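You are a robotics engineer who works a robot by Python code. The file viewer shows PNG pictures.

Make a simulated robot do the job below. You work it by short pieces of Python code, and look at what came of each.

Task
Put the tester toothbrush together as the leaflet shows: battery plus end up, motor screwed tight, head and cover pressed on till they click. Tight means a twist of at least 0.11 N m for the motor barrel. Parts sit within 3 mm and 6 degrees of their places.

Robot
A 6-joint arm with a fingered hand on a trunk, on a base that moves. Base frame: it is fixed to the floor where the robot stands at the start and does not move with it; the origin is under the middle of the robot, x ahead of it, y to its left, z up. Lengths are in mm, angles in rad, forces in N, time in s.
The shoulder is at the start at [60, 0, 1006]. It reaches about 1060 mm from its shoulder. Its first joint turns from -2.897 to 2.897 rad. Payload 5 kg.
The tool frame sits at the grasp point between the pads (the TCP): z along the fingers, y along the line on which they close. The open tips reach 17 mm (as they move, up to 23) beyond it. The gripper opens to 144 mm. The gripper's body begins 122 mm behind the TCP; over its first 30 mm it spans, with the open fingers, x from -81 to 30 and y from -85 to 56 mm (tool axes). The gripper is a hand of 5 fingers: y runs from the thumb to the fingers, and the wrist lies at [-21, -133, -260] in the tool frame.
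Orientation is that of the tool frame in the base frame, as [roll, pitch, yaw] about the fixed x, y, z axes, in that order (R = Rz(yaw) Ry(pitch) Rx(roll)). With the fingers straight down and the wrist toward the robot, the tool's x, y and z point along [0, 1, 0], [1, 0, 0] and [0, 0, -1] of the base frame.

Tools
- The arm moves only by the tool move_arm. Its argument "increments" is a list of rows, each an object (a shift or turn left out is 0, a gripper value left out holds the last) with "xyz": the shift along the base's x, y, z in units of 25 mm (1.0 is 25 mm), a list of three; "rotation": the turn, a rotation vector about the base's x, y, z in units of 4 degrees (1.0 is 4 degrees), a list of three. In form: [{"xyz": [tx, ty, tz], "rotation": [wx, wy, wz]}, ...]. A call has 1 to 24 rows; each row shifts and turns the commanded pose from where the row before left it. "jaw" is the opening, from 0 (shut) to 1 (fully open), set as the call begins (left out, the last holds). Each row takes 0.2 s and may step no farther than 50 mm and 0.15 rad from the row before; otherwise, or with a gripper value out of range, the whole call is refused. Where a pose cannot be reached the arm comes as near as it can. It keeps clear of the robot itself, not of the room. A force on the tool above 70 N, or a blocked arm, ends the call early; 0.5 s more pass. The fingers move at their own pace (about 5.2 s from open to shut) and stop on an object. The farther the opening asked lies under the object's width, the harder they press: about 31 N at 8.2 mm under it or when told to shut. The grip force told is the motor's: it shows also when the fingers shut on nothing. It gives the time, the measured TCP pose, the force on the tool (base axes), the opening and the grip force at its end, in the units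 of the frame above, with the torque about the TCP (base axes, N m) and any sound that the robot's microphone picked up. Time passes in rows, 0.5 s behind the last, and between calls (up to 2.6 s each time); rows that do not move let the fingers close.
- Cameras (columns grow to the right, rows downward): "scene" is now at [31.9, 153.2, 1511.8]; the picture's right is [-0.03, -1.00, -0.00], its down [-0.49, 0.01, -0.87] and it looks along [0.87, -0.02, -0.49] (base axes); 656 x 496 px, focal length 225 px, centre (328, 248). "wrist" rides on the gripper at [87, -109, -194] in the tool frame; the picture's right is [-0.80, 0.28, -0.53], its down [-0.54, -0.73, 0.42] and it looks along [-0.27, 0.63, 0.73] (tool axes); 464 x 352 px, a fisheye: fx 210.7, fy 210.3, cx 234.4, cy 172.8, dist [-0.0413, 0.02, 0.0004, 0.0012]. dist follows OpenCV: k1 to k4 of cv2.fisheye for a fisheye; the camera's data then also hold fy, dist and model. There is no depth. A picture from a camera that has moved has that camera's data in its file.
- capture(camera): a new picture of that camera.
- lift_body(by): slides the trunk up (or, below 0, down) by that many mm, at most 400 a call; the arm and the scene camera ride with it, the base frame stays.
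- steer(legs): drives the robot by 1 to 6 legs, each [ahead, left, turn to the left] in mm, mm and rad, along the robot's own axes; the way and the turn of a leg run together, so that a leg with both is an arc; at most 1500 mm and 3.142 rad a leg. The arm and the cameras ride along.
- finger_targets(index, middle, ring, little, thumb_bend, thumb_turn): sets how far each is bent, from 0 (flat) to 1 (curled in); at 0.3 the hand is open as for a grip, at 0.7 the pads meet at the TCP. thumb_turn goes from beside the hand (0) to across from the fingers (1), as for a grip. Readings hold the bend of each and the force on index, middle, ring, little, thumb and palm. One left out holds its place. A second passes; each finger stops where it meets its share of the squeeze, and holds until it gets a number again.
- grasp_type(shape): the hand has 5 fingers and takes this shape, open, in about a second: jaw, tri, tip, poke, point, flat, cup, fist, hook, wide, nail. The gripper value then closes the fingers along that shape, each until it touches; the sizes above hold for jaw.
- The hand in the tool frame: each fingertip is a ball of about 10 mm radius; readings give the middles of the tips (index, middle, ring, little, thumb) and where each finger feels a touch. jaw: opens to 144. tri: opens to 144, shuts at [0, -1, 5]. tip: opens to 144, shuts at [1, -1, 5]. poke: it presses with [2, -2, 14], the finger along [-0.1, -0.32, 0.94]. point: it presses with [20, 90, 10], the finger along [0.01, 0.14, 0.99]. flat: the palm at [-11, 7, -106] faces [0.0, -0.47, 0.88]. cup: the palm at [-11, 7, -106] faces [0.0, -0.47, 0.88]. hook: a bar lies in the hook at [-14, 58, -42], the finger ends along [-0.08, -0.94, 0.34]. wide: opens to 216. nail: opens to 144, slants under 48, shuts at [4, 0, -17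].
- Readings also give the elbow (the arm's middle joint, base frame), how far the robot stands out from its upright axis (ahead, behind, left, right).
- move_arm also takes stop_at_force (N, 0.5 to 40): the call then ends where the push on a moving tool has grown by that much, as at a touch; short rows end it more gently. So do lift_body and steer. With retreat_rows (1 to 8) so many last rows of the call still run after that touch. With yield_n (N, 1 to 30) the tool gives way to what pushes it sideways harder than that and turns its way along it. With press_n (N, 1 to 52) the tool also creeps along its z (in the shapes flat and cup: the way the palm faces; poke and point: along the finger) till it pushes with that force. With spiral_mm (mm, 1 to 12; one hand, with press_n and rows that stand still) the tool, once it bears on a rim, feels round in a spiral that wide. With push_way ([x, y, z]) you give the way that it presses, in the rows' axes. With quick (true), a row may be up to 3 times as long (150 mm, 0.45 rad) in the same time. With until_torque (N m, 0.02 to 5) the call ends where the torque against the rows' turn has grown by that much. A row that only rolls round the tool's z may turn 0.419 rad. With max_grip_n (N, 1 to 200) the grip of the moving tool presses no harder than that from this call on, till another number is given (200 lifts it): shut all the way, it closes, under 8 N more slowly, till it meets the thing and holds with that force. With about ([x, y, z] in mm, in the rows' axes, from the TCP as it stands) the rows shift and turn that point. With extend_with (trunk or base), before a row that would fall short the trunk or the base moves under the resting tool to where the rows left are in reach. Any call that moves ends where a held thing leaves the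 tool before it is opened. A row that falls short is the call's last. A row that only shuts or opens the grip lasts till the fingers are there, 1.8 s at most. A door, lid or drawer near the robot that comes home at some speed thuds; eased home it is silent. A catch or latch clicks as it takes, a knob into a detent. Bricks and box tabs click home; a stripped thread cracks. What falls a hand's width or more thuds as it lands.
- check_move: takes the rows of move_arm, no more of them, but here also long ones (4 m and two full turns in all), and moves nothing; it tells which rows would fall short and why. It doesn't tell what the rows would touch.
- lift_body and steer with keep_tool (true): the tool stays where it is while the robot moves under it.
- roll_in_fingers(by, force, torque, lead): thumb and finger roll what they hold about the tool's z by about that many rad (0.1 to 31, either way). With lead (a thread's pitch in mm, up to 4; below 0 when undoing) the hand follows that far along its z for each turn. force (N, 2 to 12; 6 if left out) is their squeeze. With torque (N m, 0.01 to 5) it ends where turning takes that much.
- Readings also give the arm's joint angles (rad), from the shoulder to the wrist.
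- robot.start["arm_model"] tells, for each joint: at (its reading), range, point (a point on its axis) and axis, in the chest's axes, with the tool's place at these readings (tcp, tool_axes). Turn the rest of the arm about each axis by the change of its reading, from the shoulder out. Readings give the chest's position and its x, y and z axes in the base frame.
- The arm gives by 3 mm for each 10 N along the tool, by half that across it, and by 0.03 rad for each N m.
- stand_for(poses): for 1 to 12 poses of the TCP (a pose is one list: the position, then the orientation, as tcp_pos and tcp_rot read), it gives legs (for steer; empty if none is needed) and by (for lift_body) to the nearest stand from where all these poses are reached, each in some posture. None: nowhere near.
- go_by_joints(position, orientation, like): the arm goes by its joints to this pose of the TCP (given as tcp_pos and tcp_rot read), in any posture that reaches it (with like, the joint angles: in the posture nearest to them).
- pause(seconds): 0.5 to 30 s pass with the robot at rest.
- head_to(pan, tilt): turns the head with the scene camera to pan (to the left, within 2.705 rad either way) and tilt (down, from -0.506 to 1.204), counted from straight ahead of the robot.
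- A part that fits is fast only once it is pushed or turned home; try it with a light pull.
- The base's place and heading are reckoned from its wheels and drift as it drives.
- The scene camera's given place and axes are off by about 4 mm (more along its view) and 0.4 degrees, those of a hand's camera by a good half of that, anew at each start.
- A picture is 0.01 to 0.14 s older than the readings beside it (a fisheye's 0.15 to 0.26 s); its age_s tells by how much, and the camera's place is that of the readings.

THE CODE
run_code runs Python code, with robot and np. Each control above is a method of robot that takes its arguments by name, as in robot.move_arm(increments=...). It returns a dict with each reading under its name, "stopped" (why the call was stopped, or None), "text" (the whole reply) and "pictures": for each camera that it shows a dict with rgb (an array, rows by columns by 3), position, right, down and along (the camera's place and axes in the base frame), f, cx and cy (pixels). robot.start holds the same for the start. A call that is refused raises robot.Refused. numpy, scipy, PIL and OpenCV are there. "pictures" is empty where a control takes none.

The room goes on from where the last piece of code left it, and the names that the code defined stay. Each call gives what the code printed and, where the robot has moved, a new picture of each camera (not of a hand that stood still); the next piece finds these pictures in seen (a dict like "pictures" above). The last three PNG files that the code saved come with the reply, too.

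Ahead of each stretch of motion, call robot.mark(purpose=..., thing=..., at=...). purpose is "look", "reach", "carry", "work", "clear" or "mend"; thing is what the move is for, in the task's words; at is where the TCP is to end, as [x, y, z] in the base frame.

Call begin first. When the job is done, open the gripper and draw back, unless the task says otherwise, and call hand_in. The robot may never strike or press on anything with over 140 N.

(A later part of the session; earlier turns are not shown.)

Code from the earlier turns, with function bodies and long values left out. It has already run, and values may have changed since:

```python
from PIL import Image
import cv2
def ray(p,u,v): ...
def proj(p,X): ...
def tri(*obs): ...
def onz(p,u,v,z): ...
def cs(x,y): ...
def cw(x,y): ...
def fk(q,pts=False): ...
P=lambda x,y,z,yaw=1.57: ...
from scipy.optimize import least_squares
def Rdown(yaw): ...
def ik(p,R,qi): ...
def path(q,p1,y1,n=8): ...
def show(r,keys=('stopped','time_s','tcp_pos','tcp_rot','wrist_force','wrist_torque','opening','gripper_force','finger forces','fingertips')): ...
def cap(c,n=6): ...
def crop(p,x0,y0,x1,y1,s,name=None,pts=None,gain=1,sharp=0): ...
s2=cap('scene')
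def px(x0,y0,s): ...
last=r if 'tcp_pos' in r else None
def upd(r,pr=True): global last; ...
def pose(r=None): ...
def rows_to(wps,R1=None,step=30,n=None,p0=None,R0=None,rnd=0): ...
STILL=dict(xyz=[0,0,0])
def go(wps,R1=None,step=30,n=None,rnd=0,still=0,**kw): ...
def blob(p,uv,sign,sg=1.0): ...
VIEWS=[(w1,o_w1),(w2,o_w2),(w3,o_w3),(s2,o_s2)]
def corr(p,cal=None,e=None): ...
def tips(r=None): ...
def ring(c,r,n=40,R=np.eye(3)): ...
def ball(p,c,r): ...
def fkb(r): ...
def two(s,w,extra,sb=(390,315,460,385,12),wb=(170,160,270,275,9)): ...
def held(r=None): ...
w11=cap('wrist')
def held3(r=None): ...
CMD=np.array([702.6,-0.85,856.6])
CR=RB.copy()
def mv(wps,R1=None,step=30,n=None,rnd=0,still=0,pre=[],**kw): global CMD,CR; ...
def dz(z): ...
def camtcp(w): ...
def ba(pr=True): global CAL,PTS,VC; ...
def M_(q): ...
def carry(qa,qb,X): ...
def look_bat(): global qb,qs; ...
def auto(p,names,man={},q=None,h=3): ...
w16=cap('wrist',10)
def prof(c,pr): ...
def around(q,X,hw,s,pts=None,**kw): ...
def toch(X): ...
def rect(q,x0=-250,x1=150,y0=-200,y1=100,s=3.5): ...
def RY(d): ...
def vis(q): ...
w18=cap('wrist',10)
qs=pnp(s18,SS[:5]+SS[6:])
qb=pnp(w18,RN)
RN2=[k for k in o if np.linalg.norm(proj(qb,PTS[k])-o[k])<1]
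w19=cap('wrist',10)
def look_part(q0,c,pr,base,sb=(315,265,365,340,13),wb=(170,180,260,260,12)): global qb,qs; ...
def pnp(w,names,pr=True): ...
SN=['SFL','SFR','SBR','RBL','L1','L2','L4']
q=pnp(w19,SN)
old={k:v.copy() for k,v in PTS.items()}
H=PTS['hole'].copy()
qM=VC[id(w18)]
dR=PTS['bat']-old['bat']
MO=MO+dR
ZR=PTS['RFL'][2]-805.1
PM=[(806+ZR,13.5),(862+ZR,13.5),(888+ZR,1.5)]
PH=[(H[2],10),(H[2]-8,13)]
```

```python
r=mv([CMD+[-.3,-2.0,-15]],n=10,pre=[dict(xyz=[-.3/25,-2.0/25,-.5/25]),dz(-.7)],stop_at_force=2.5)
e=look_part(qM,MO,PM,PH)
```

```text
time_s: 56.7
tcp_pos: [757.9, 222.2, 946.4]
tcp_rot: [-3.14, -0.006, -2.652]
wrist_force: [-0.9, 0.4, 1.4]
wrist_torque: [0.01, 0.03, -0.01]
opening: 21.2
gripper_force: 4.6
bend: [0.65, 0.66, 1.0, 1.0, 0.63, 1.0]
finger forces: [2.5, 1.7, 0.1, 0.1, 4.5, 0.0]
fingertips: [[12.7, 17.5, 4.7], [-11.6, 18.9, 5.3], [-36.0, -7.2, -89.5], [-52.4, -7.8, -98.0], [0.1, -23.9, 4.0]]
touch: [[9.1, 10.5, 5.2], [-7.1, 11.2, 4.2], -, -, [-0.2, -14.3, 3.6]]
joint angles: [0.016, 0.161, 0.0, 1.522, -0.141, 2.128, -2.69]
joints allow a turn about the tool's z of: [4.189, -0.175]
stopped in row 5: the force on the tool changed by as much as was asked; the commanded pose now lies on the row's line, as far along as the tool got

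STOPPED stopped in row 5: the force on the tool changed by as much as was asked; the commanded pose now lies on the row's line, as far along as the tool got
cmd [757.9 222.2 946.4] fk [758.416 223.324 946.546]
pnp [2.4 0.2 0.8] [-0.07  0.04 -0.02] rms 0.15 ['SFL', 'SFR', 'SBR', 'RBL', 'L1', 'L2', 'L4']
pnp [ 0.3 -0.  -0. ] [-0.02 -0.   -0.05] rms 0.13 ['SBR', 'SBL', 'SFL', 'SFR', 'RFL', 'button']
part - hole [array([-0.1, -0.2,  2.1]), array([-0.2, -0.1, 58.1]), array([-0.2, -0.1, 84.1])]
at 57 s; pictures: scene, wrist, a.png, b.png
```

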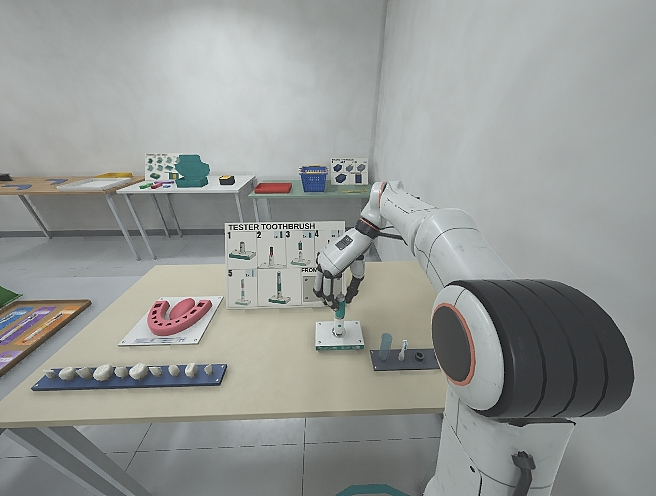

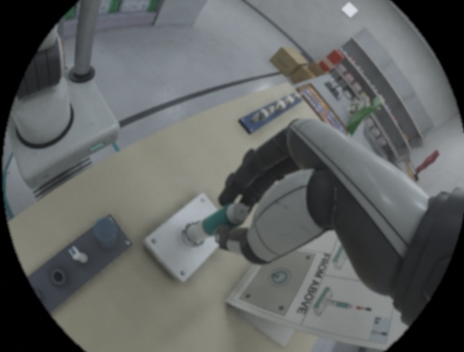

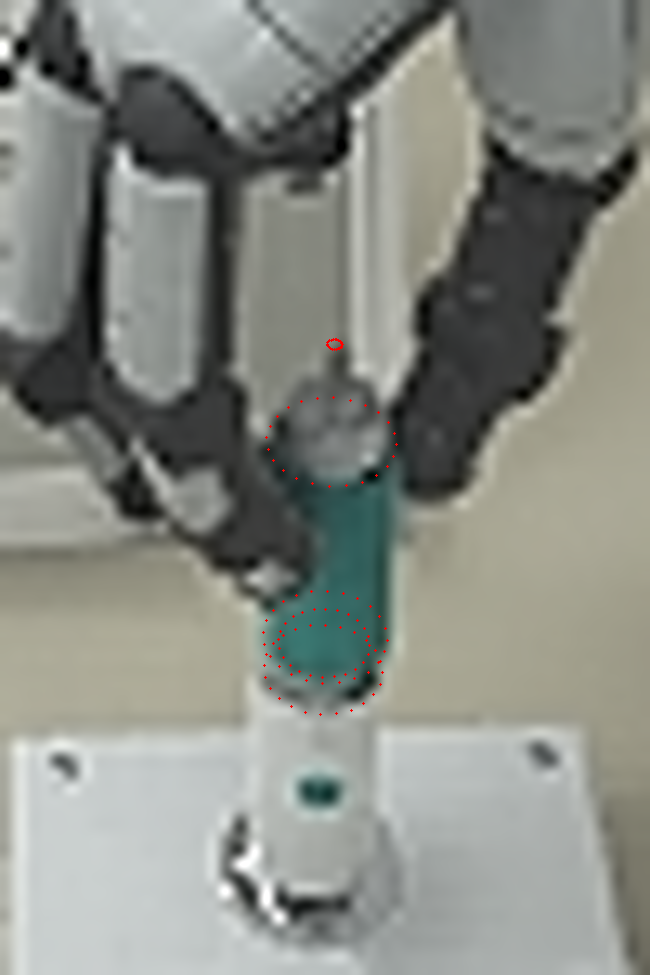

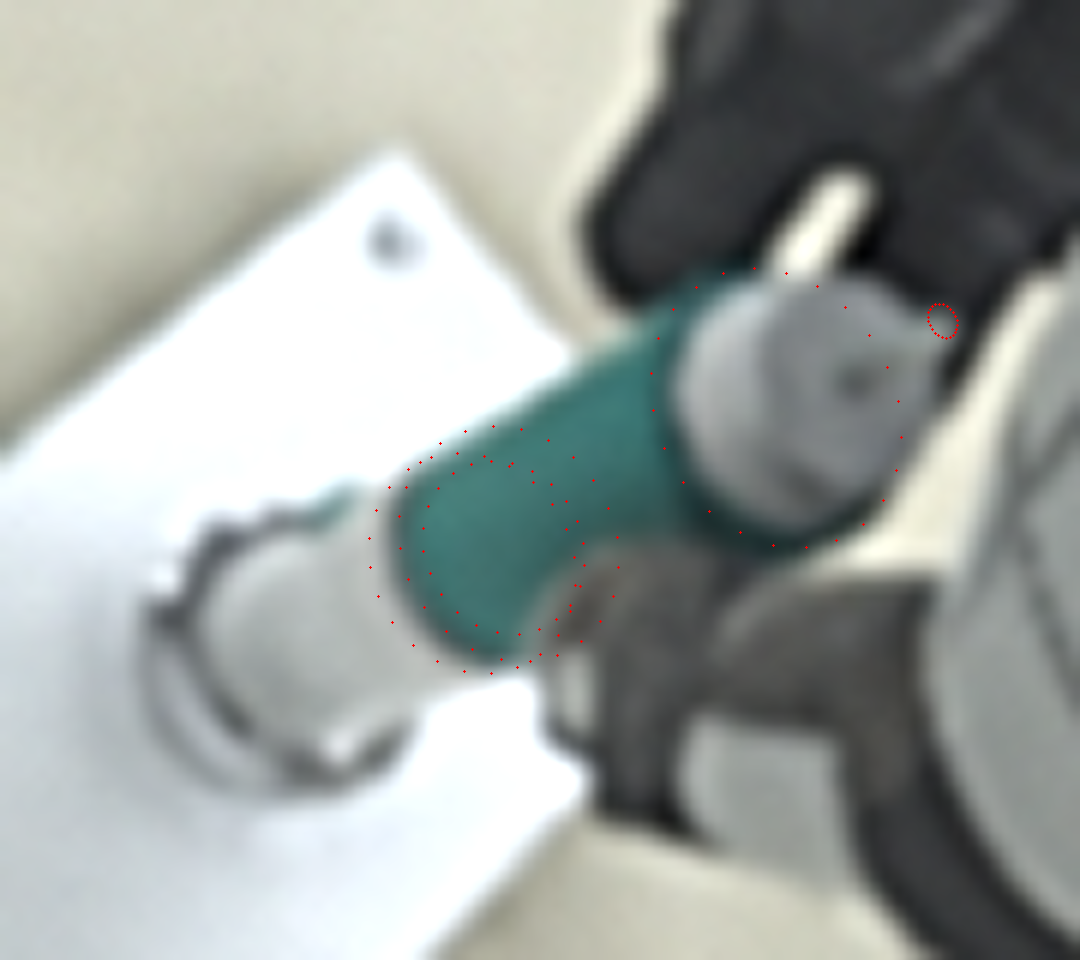

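```python
s20=qs;w20=qb
def strip(q,c,z0,z1,hw=24,s=10,gain=1,sharp=0,interp=cv2.INTER_CUBIC):
    d=np.array([c[0],c[1],0.])-q['position']*[1,1,0];d/=np.linalg.norm(d);rt=np.array([d[1],-d[0],0])
    U,Z=np.meshgrid(np.arange(-hw,hw+1e-6,1/s),np.arange(z1,z0,-1/s))
    uv=proj(q,np.array([c[0],c[1],0.])+U.reshape(-1,1)*rt+Z.reshape(-1,1)*np.array([0,0,1.])).astype(np.float32)
    a=q['f32'];a=a+sharp*(a-cv2.GaussianBlur(a,(0,0),1.3))
    return cv2.remap(a,uv[:,0].reshape(U.shape),uv[:,1].reshape(U.shape),interp)*gain,rt
def strips(qq,c,z0,z1,name,lines=(-14,0,14),zs=(),hw=24,s=8):
    out=[]
    for q in qq:
        w='model' in q
        im,rt=strip(q,c,z0,z1,hw,s,1.5 if w else 1.05,1.5 if w else 0);im=np.clip(im,0,255).astype(np.uint8);print('right =',rt[:2])
        for l in lines:im[::6,int(round((hw+l)*s))]=(255,0,0)
        for z in zs:im[int(round((z1-z)*s)),::6]=(255,0,0)
        out.append(im)
    Image.fromarray(np.hstack(out)).save(name)
qs2=VC[id(s2)];q16=pnp(w16,['SBR','SBL','SFL','SFR','RFL','RBL','button','L3'])
strips([qs2,s20,w20,q16],H,830,985,'a.png',zs=[H[2]],s=7)
_=crop(s20,325,300,355,330,30,'b.png',pts=np.r_[ring(H,10.5,24),ring(H-[0,0,7],14,24)])
```

```text
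pnp [-0.1  0.2  0.5] [ 0.01 -0.   -0.01] rms 0.06 ['SBL', 'SFL', 'SFR', 'RFL', 'RBL']
right = [ 0.016 -1.   ]
right = [ 0.013 -1.   ]
right = [ 0.987 -0.158]
right = [ 0.231 -0.973]
at 57 s; pictures: a.png, b.png
```

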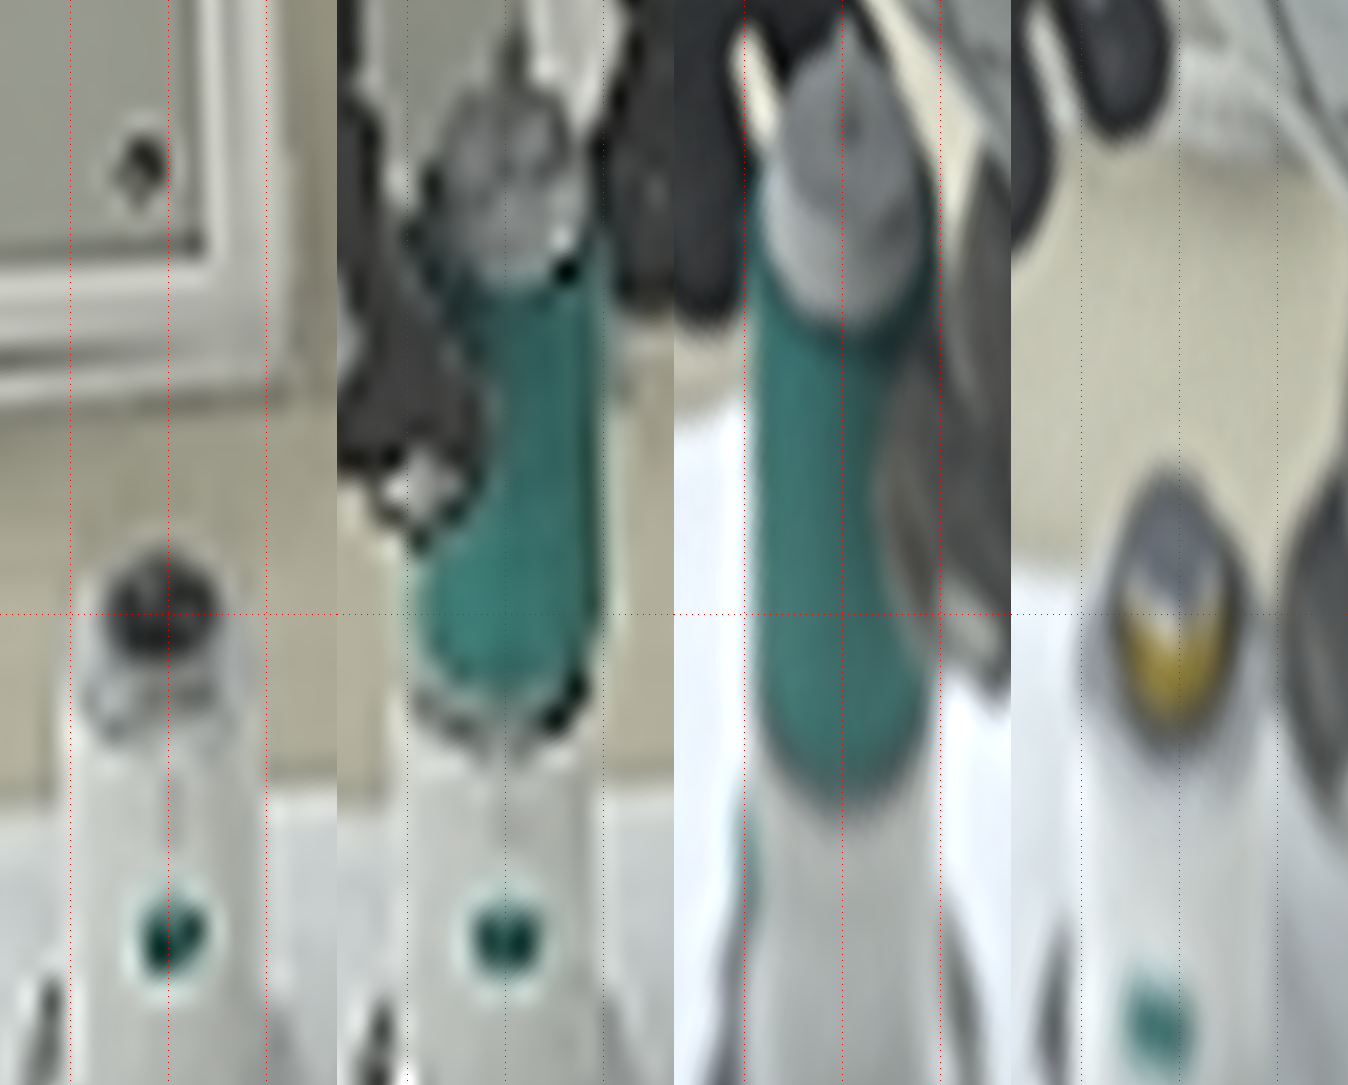

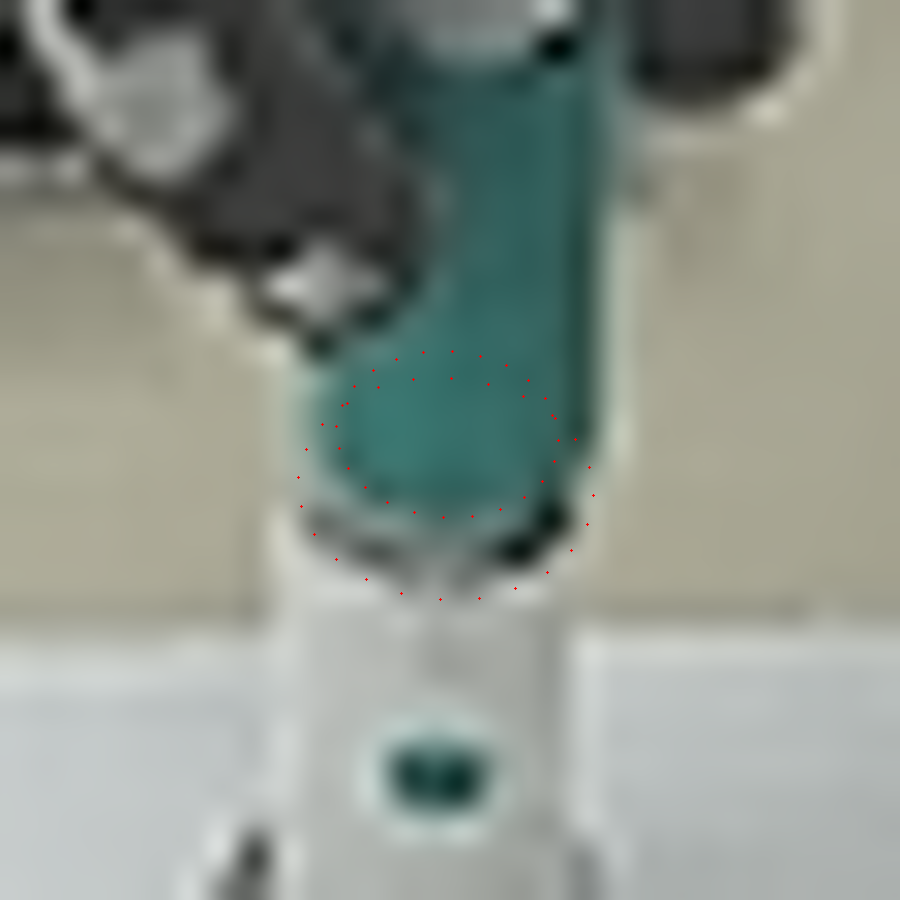

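```python
CMD=np.array([758.1,224.0,946.6])
r=mv([CMD+[0,1.0,-9]],n=8,pre=[dict(xyz=[0,.6/25,.3/25]),dict(xyz=[0,.4/25,0])],stop_at_force=2.5)
e=look_part(qM,MO,PM,PH)
strips([s20,qs,w20,qb],H,830,985,'a.png',zs=[H[2]],s=7)
```

```text
time_s: 58.4
tcp_pos: [758.2, 223.4, 942.7]
tcp_rot: [-3.14, -0.005, -2.653]
wrist_force: [0.5, 0.7, -1.9]
wrist_torque: [0.0, 0.02, 0.04]
opening: 21.1
gripper_force: 3.6
bend: [0.65, 0.66, 1.0, 1.0, 0.63, 1.0]
finger forces: [2.3, 2.0, 0.1, 0.1, 3.3, 0.1]
fingertips: [[12.7, 17.5, 4.7], [-11.6, 18.9, 5.3], [-36.3, -6.4, -89.1], [-52.7, -9.0, -97.3], [0.1, -23.9, 4.0]]
touch: [[8.3, 10.9, 5.5], [-6.7, 11.6, 6.0], -, -, [0.1, -14.5, 4.0]]
joint angles: [0.014, 0.161, 0.0, 1.529, -0.134, 2.115, -2.684]
joints allow a turn about the tool's z of: [4.189, -0.175]
stopped in row 6: the force on the tool changed by as much as was asked; the commanded pose now lies on the row's line, as far along as the tool got

STOPPED stopped in row 6: the force on the tool changed by as much as was asked; the commanded pose now lies on the row's line, as far along as the tool got
cmd [758.2 223.4 942.7] fk [758.734 224.419 943.455]
pnp [0.7 0.6 0.1] [-0.01  0.   -0.02] rms 0.16 ['SFL', 'SFR', 'SBR', 'RBL', 'L1', 'L2', 'L4']
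pnp [ 0.3 -0.1  0. ] [-0.01  0.   -0.04] rms 0.13 ['SBR', 'SBL', 'SFL', 'SFR', 'RFL', 'button']
part - hole [array([-0.5,  1.1, -1.4]), array([-0.5,  1.1, 54.6]), array([-0.6,  1.1, 80.6])]
right = [ 0.013 -1.   ]
right = [ 0.012 -1.   ]
right = [ 0.987 -0.158]
right = [ 0.987 -0.164]
at 58 s; pictures: scene, wrist, b.png, a.png
```

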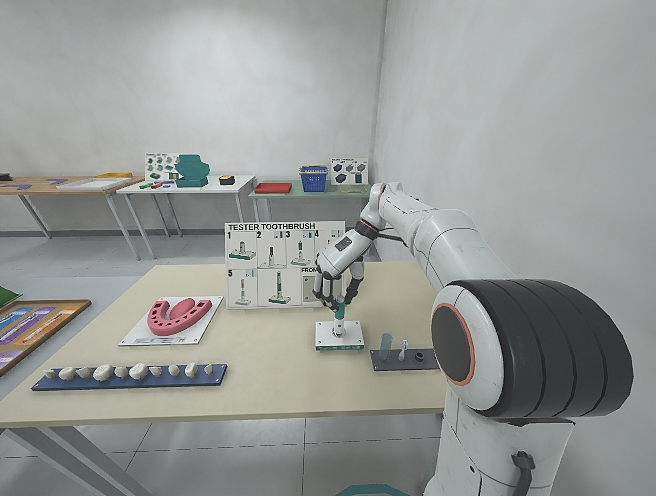

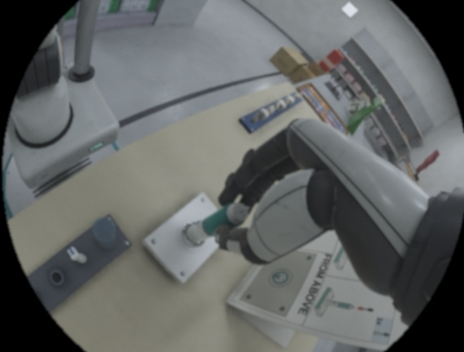

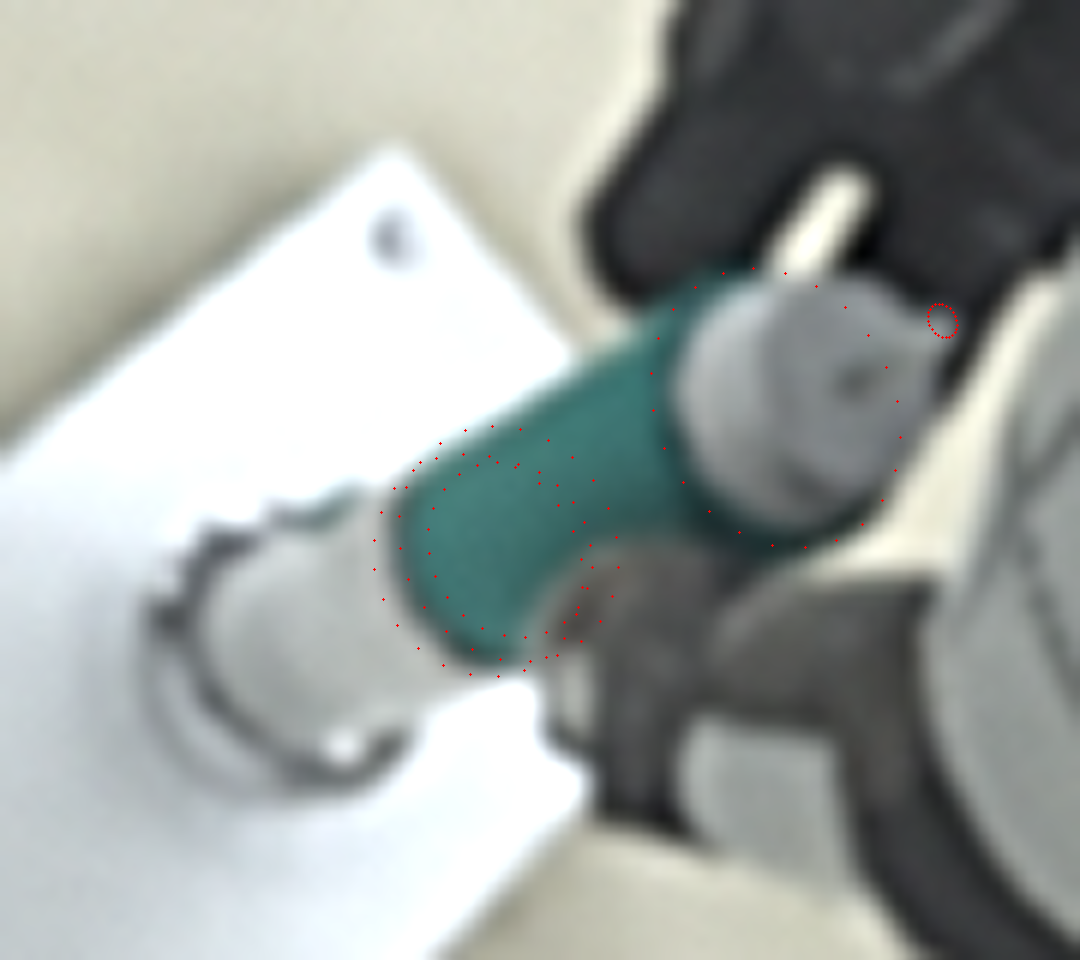

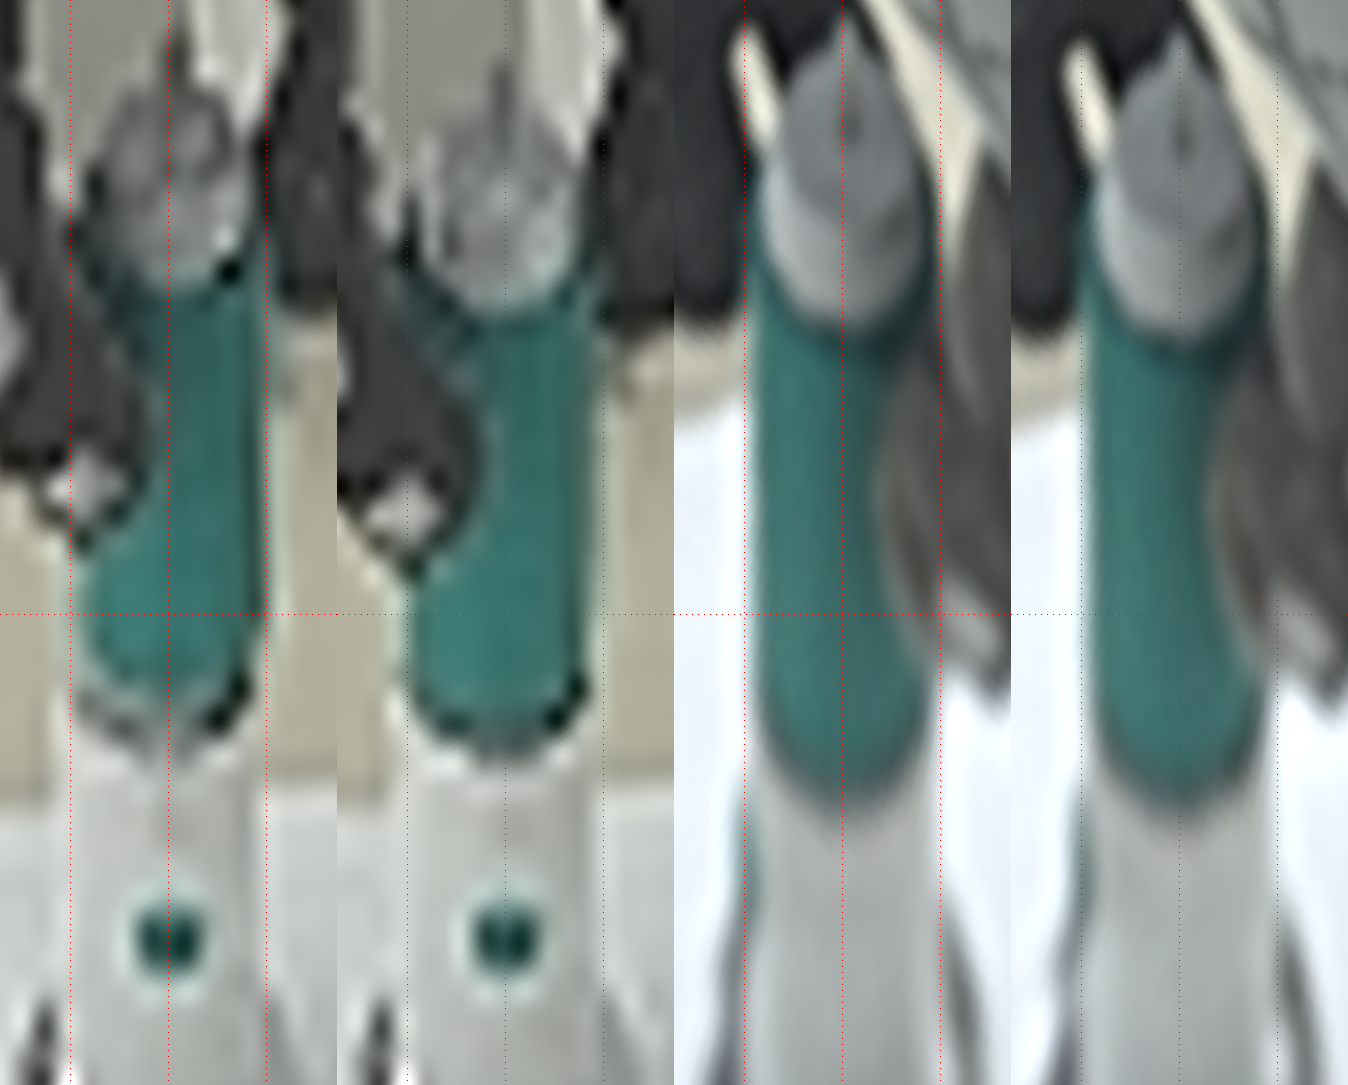

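```python
robot.mark(purpose='work',thing='motor barrel',at=[758,224,939])
def yaw_of(r=None):
    r=r or last;return np.degrees((r['tcp_rot'][2]-np.pi/2-0.107+np.pi)%(2*np.pi)-np.pi)
def turn(degs,dzs=0,dxy=(0,0),still=0,**kw):
    global CMD,CR
    n=len(degs);tot=sum(abs(d) for d in degs)
    rows=[dict(xyz=[dxy[0]*abs(d)/tot/25,dxy[1]*abs(d)/tot/25,dzs*abs(d)/tot/25],rotation=[0,0,d/4]) for d in degs]+[STILL]*still
    y0=yaw_of();r=upd(robot.move_arm(increments=rows,**kw));fr=abs(yaw_of()-y0)/tot if r['stopped'] else 1
    CMD=CMD+np.array([dxy[0],dxy[1],dzs])*fr;CR=RY(yaw_of());print('yaw',yaw_of(),'stopped',r['stopped'],'fk',fkb(r));return r
CMD=np.array([758.3,224.2,943.0])
r=turn([-2,-4,-6]+[-8]*6+[-5],dzs=-1.2,max_grip_n=11,until_torque=0.1)
SN=['SBR','SBL','SFL','SFR','RFL','RBL','button']
e=look_part(qM,MO,PM,PH)
strips([s20,qs,w20,qb],H,830,985,'a.png',zs=[H[2]],s=7)
```

```text
time_s: 60.9
tcp_pos: [758.6, 222.9, 943.0]
tcp_rot: [3.141, -0.009, 2.49]
wrist_force: [-1.4, -1.7, -2.2]
wrist_torque: [-0.01, 0.0, 0.03]
opening: 17.2
gripper_force: 11.5
bend: [0.66, 0.66, 1.0, 1.0, 0.64, 1.0]
finger forces: [5.9, 4.2, 0.0, 0.1, 11.0, 0.0]
fingertips: [[12.9, 17.1, 5.6], [-11.4, 17.4, 6.7], [-36.6, -6.0, -93.0], [-52.6, -8.5, -99.4], [-0.7, -23.9, 4.5]]
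touch: [[8.4, 11.5, 6.6], [-7.2, 11.3, 6.3], -, -, [-1.1, -15.3, 4.5]]
joint angles: [0.012, -0.248, 0.0, 1.962, 0.213, 1.211, -1.346]
joints allow a turn about the tool's z of: [2.967, -1.396]

yaw 46.535842579675176 stopped None fk [758.719 224.648 943.824]
pnp [-0.2 -0.4  1.2] [ 0.04 -0.1  -0.44] rms 0.13 ['SBR', 'SBL', 'SFL', 'SFR', 'RFL', 'RBL', 'button']
pnp [ 0.9 -0.  -0.5] [-0.01  0.01 -0.05] rms 0.18 ['SBR', 'SBL', 'SFL', 'SFR', 'RFL', 'button']
part - hole [array([-0.1,  2.3, -0.8]), array([-0. ,  2.5, 55.2]), array([ 0. ,  2.5, 81.2])]
right = [ 0.013 -1.   ]
right = [ 0.013 -1.   ]
right = [ 0.987 -0.158]
right = [ 0.256 -0.967]
at 61 s; pictures: scene, wrist, b.png, a.png
```

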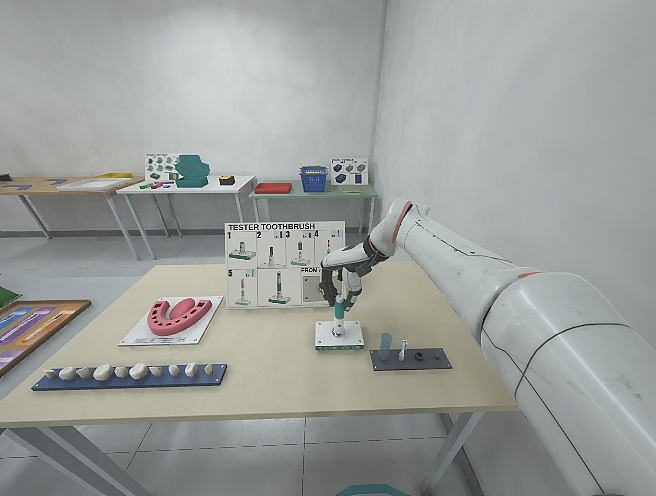

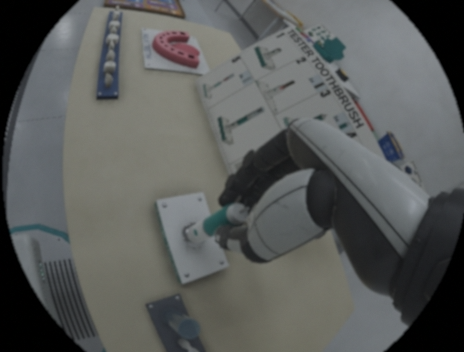

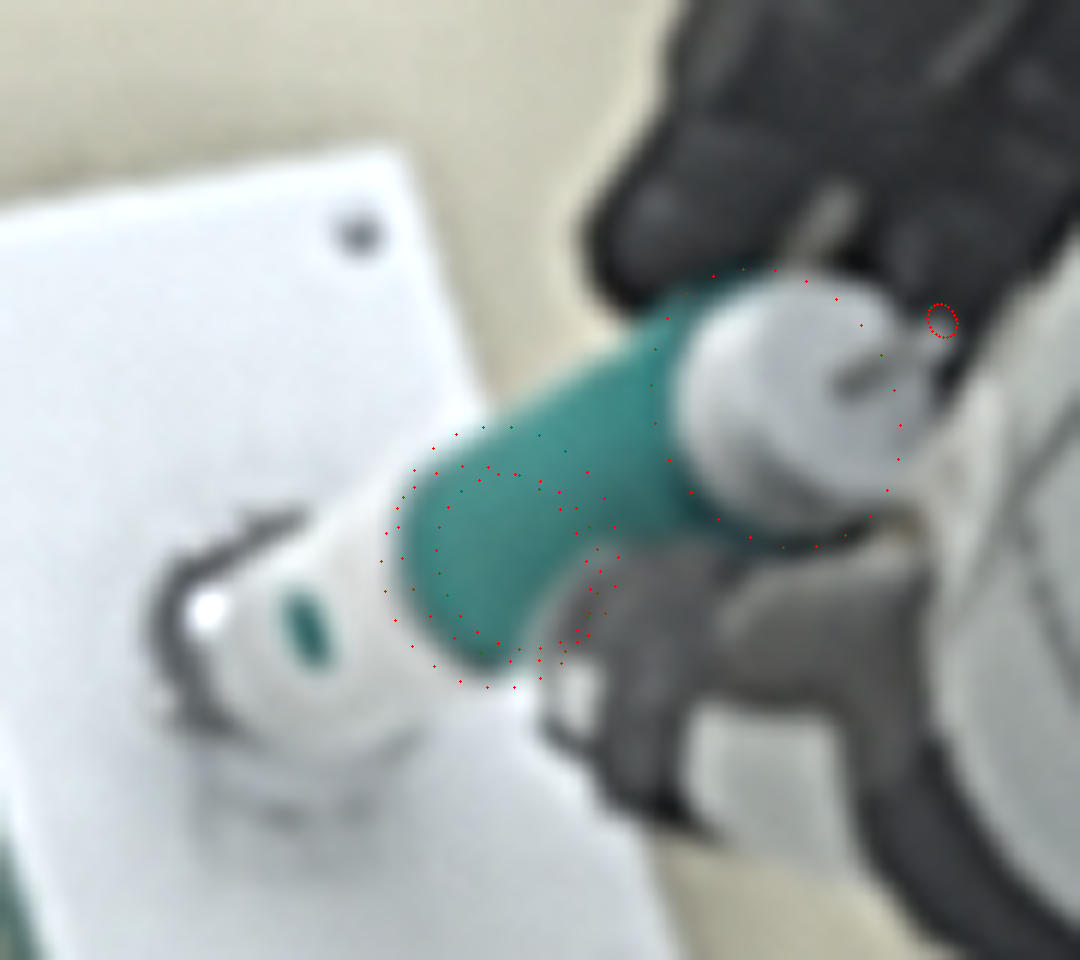

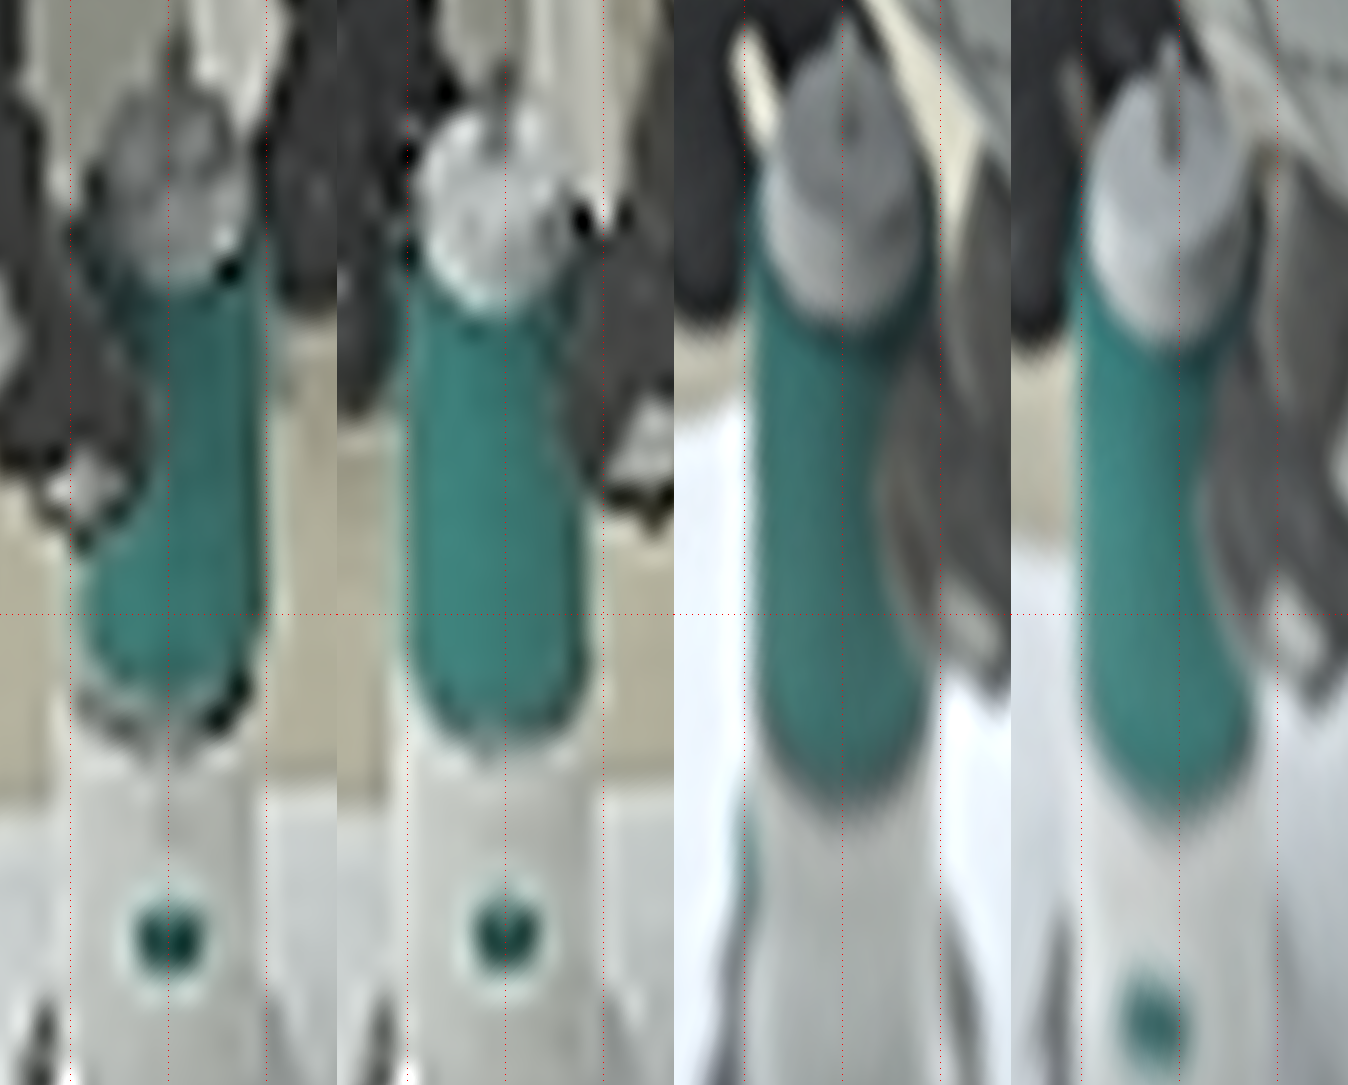

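```python
r=turn([-3,-6]+[-8]*17+[-6,-3],dzs=-2.0,dxy=(-.3,-.8),until_torque=0.1)
s=cap('scene');w=cap('wrist',10)
_=crop(corr(w),60,0,400,352,3,'c.png',gain=1.5,sharp=1.5,pts=np.array(list(PTS.values())))
_=crop(s,305,270,375,350,11,'a.png')
```

```text
time_s: 65.3
tcp_pos: [757.8, 223.0, 943.4]
tcp_rot: [3.138, -0.008, -0.191]
wrist_force: [-3.8, -1.5, 3.5]
wrist_torque: [-0.08, 0.02, -0.01]
opening: 18.4
gripper_force: 10.8
bend: [0.65, 0.66, 1.0, 1.0, 0.64, 1.0]
finger forces: [6.8, 5.6, 0.1, 0.0, 9.2, 0.0]
fingertips: [[11.6, 18.3, 5.3], [-13.1, 17.5, 5.7], [-36.6, -6.0, -93.0], [-52.6, -8.5, -99.4], [-0.9, -22.4, 3.6]]
touch: [[7.7, 11.6, 6.0], [-8.3, 12.4, 5.7], -, -, [-1.7, -13.3, 4.6]]
joint angles: [-0.492, 0.182, 0.0, 1.508, -1.417, 2.447, 1.367]
joints allow a turn about the tool's z of: [0.349, -4.014]

yaw -107.07414229489854 stopped None fk [758.067 224.731 942.395]
at 65 s; pictures: scene, wrist, c.png, a.png
```

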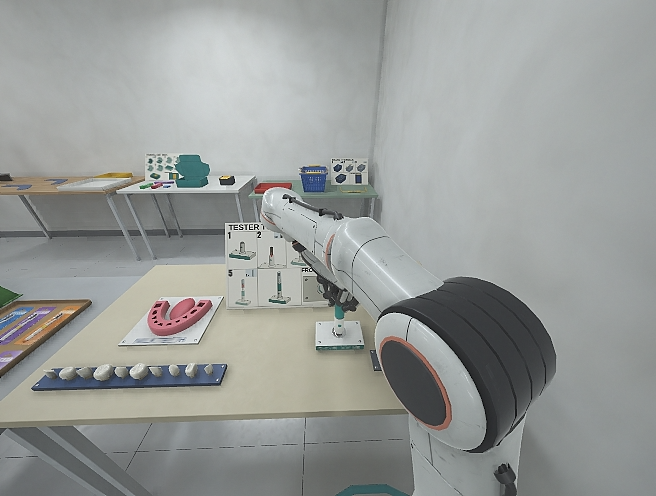

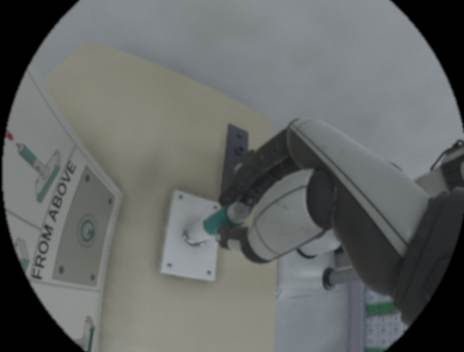

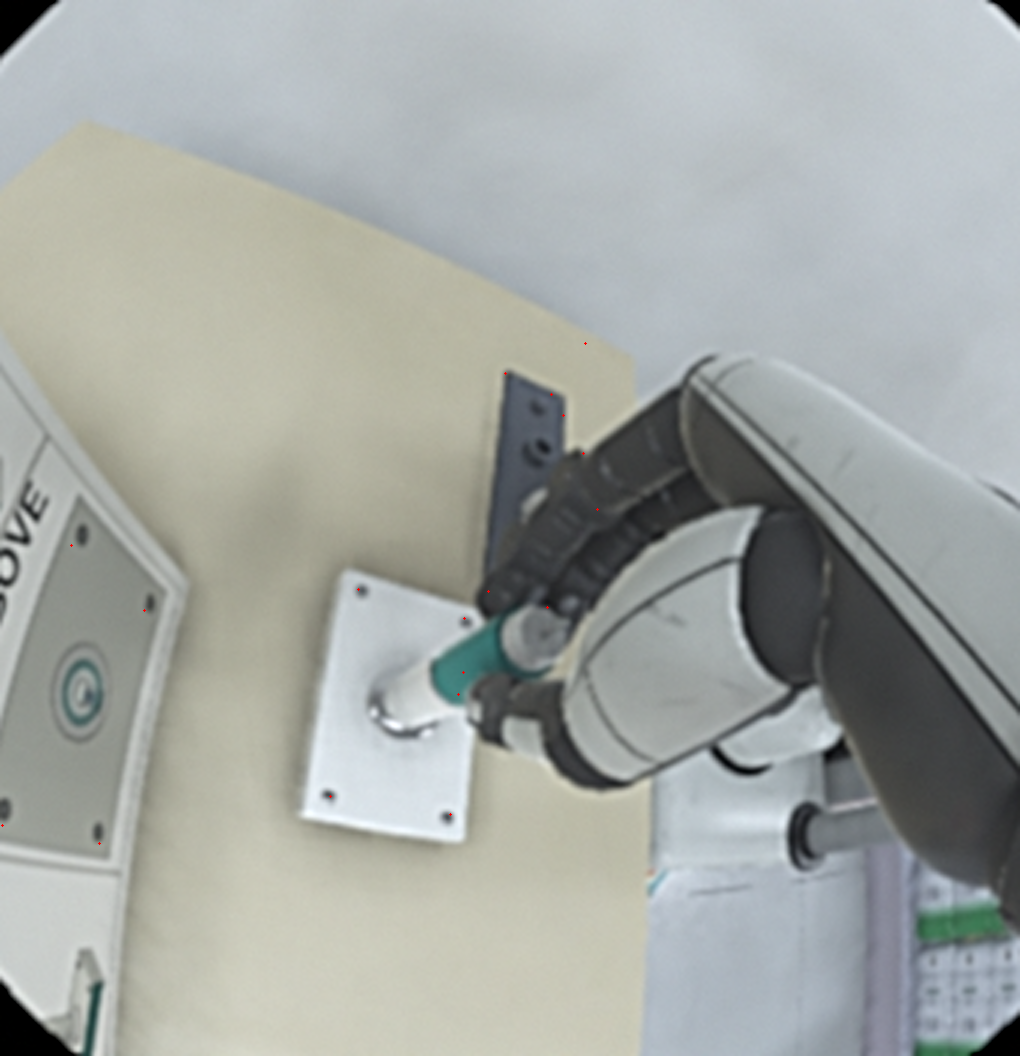

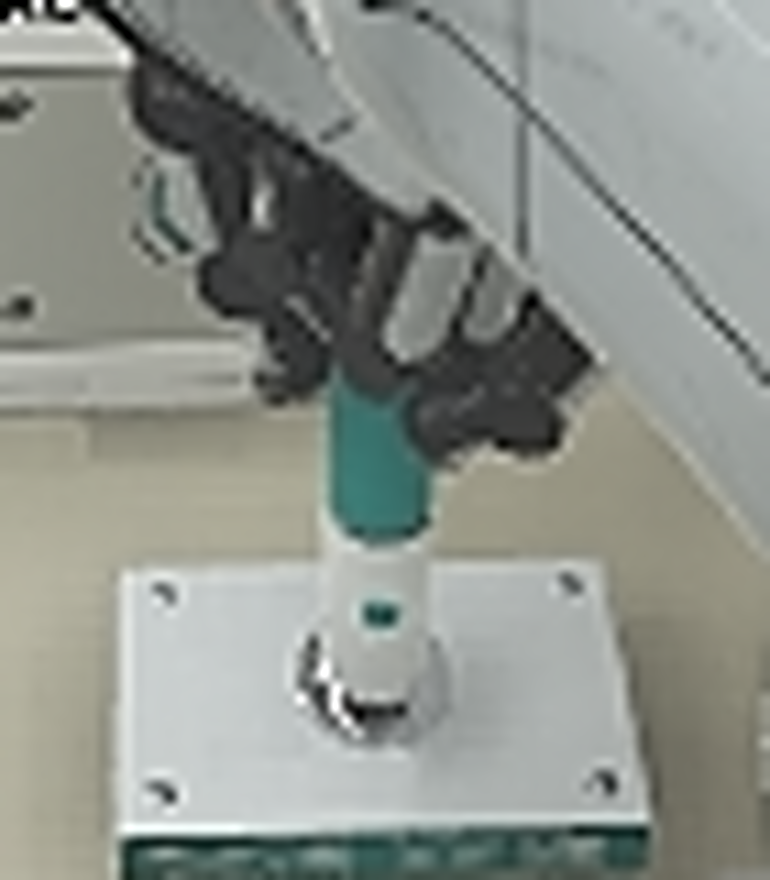

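```python
wBack=w
def regrip(to,grip,shift=(0,0,0)):
    global CMD,CR
    tot=to-yaw_of();n=max(3,int(np.ceil(abs(tot)/13))+2);wt=np.minimum(np.minimum(np.arange(1,n+1),np.arange(n,0,-1)),3.);wt/=wt.sum()
    rows=[STILL,dict(xyz=(np.array(shift)/25).tolist())]+[dict(rotation=[0,0,tot*x/4]) for x in wt]
    r=upd(robot.move_arm(increments=rows,jaw=46/144));CMD=CMD+shift;CR=RY(yaw_of());print('yaw',yaw_of(),'fk',fkb(r));return r
r=regrip(110,11,(-.6,-.2,.6))
SN=['SFL','SFR','SBR','RBL','L1','L2','L4']
e=look_part(qM,MO,PM,PH)
strips([s20,qs,w20,qb],H,830,985,'a.png',zs=[H[2]],s=7)
```

```text
time_s: 71.9
tcp_pos: [757.2, 224.7, 943.3]
tcp_rot: [3.141, 0.007, -2.681]
wrist_force: [1.1, -0.2, 0.2]
wrist_torque: [0.04, -0.02, 0.02]
opening: 44.3
gripper_force: 0.0
bend: [0.57, 0.57, 0.95, 0.96, 0.57, 1.0]
finger forces: [0.0, 0.0, 0.0, 0.1, 0.1, 0.0]
fingertips: [[13.5, 32.6, 5.7], [-12.5, 32.6, 6.0], [-35.6, -10.4, -79.4], [-52.1, -11.9, -87.7], [0.0, -35.0, 4.0]]
joint angles: [0.017, 0.141, 0.0, 1.555, -0.101, 2.075, -2.651]
joints allow a turn about the tool's z of: [4.189, -0.175]

yaw 110.25936671752646 fk [757.238 226.054 942.88 ]
pnp [1.4 0.5 0.9] [-0.1   0.26  0.32] rms 0.16 ['SFL', 'SFR', 'SBR', 'RBL', 'L1', 'L2', 'L4']
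pnp [ 0.4 -0.1 -0. ] [-0.01  0.   -0.03] rms 0.13 ['SBR', 'SBL', 'SFL', 'SFR', 'RFL', 'button']
part - hole [array([-0.5,  2.1, -1.6]), array([-1.1,  1.8, 54.4]), array([-1.3,  1.7, 80.4])]
right = [ 0.013 -1.   ]
right = [ 0.013 -1.   ]
right = [ 0.987 -0.158]
right = [ 0.977 -0.213]
at 72 s; pictures: scene, wrist, b.png, a.png
```

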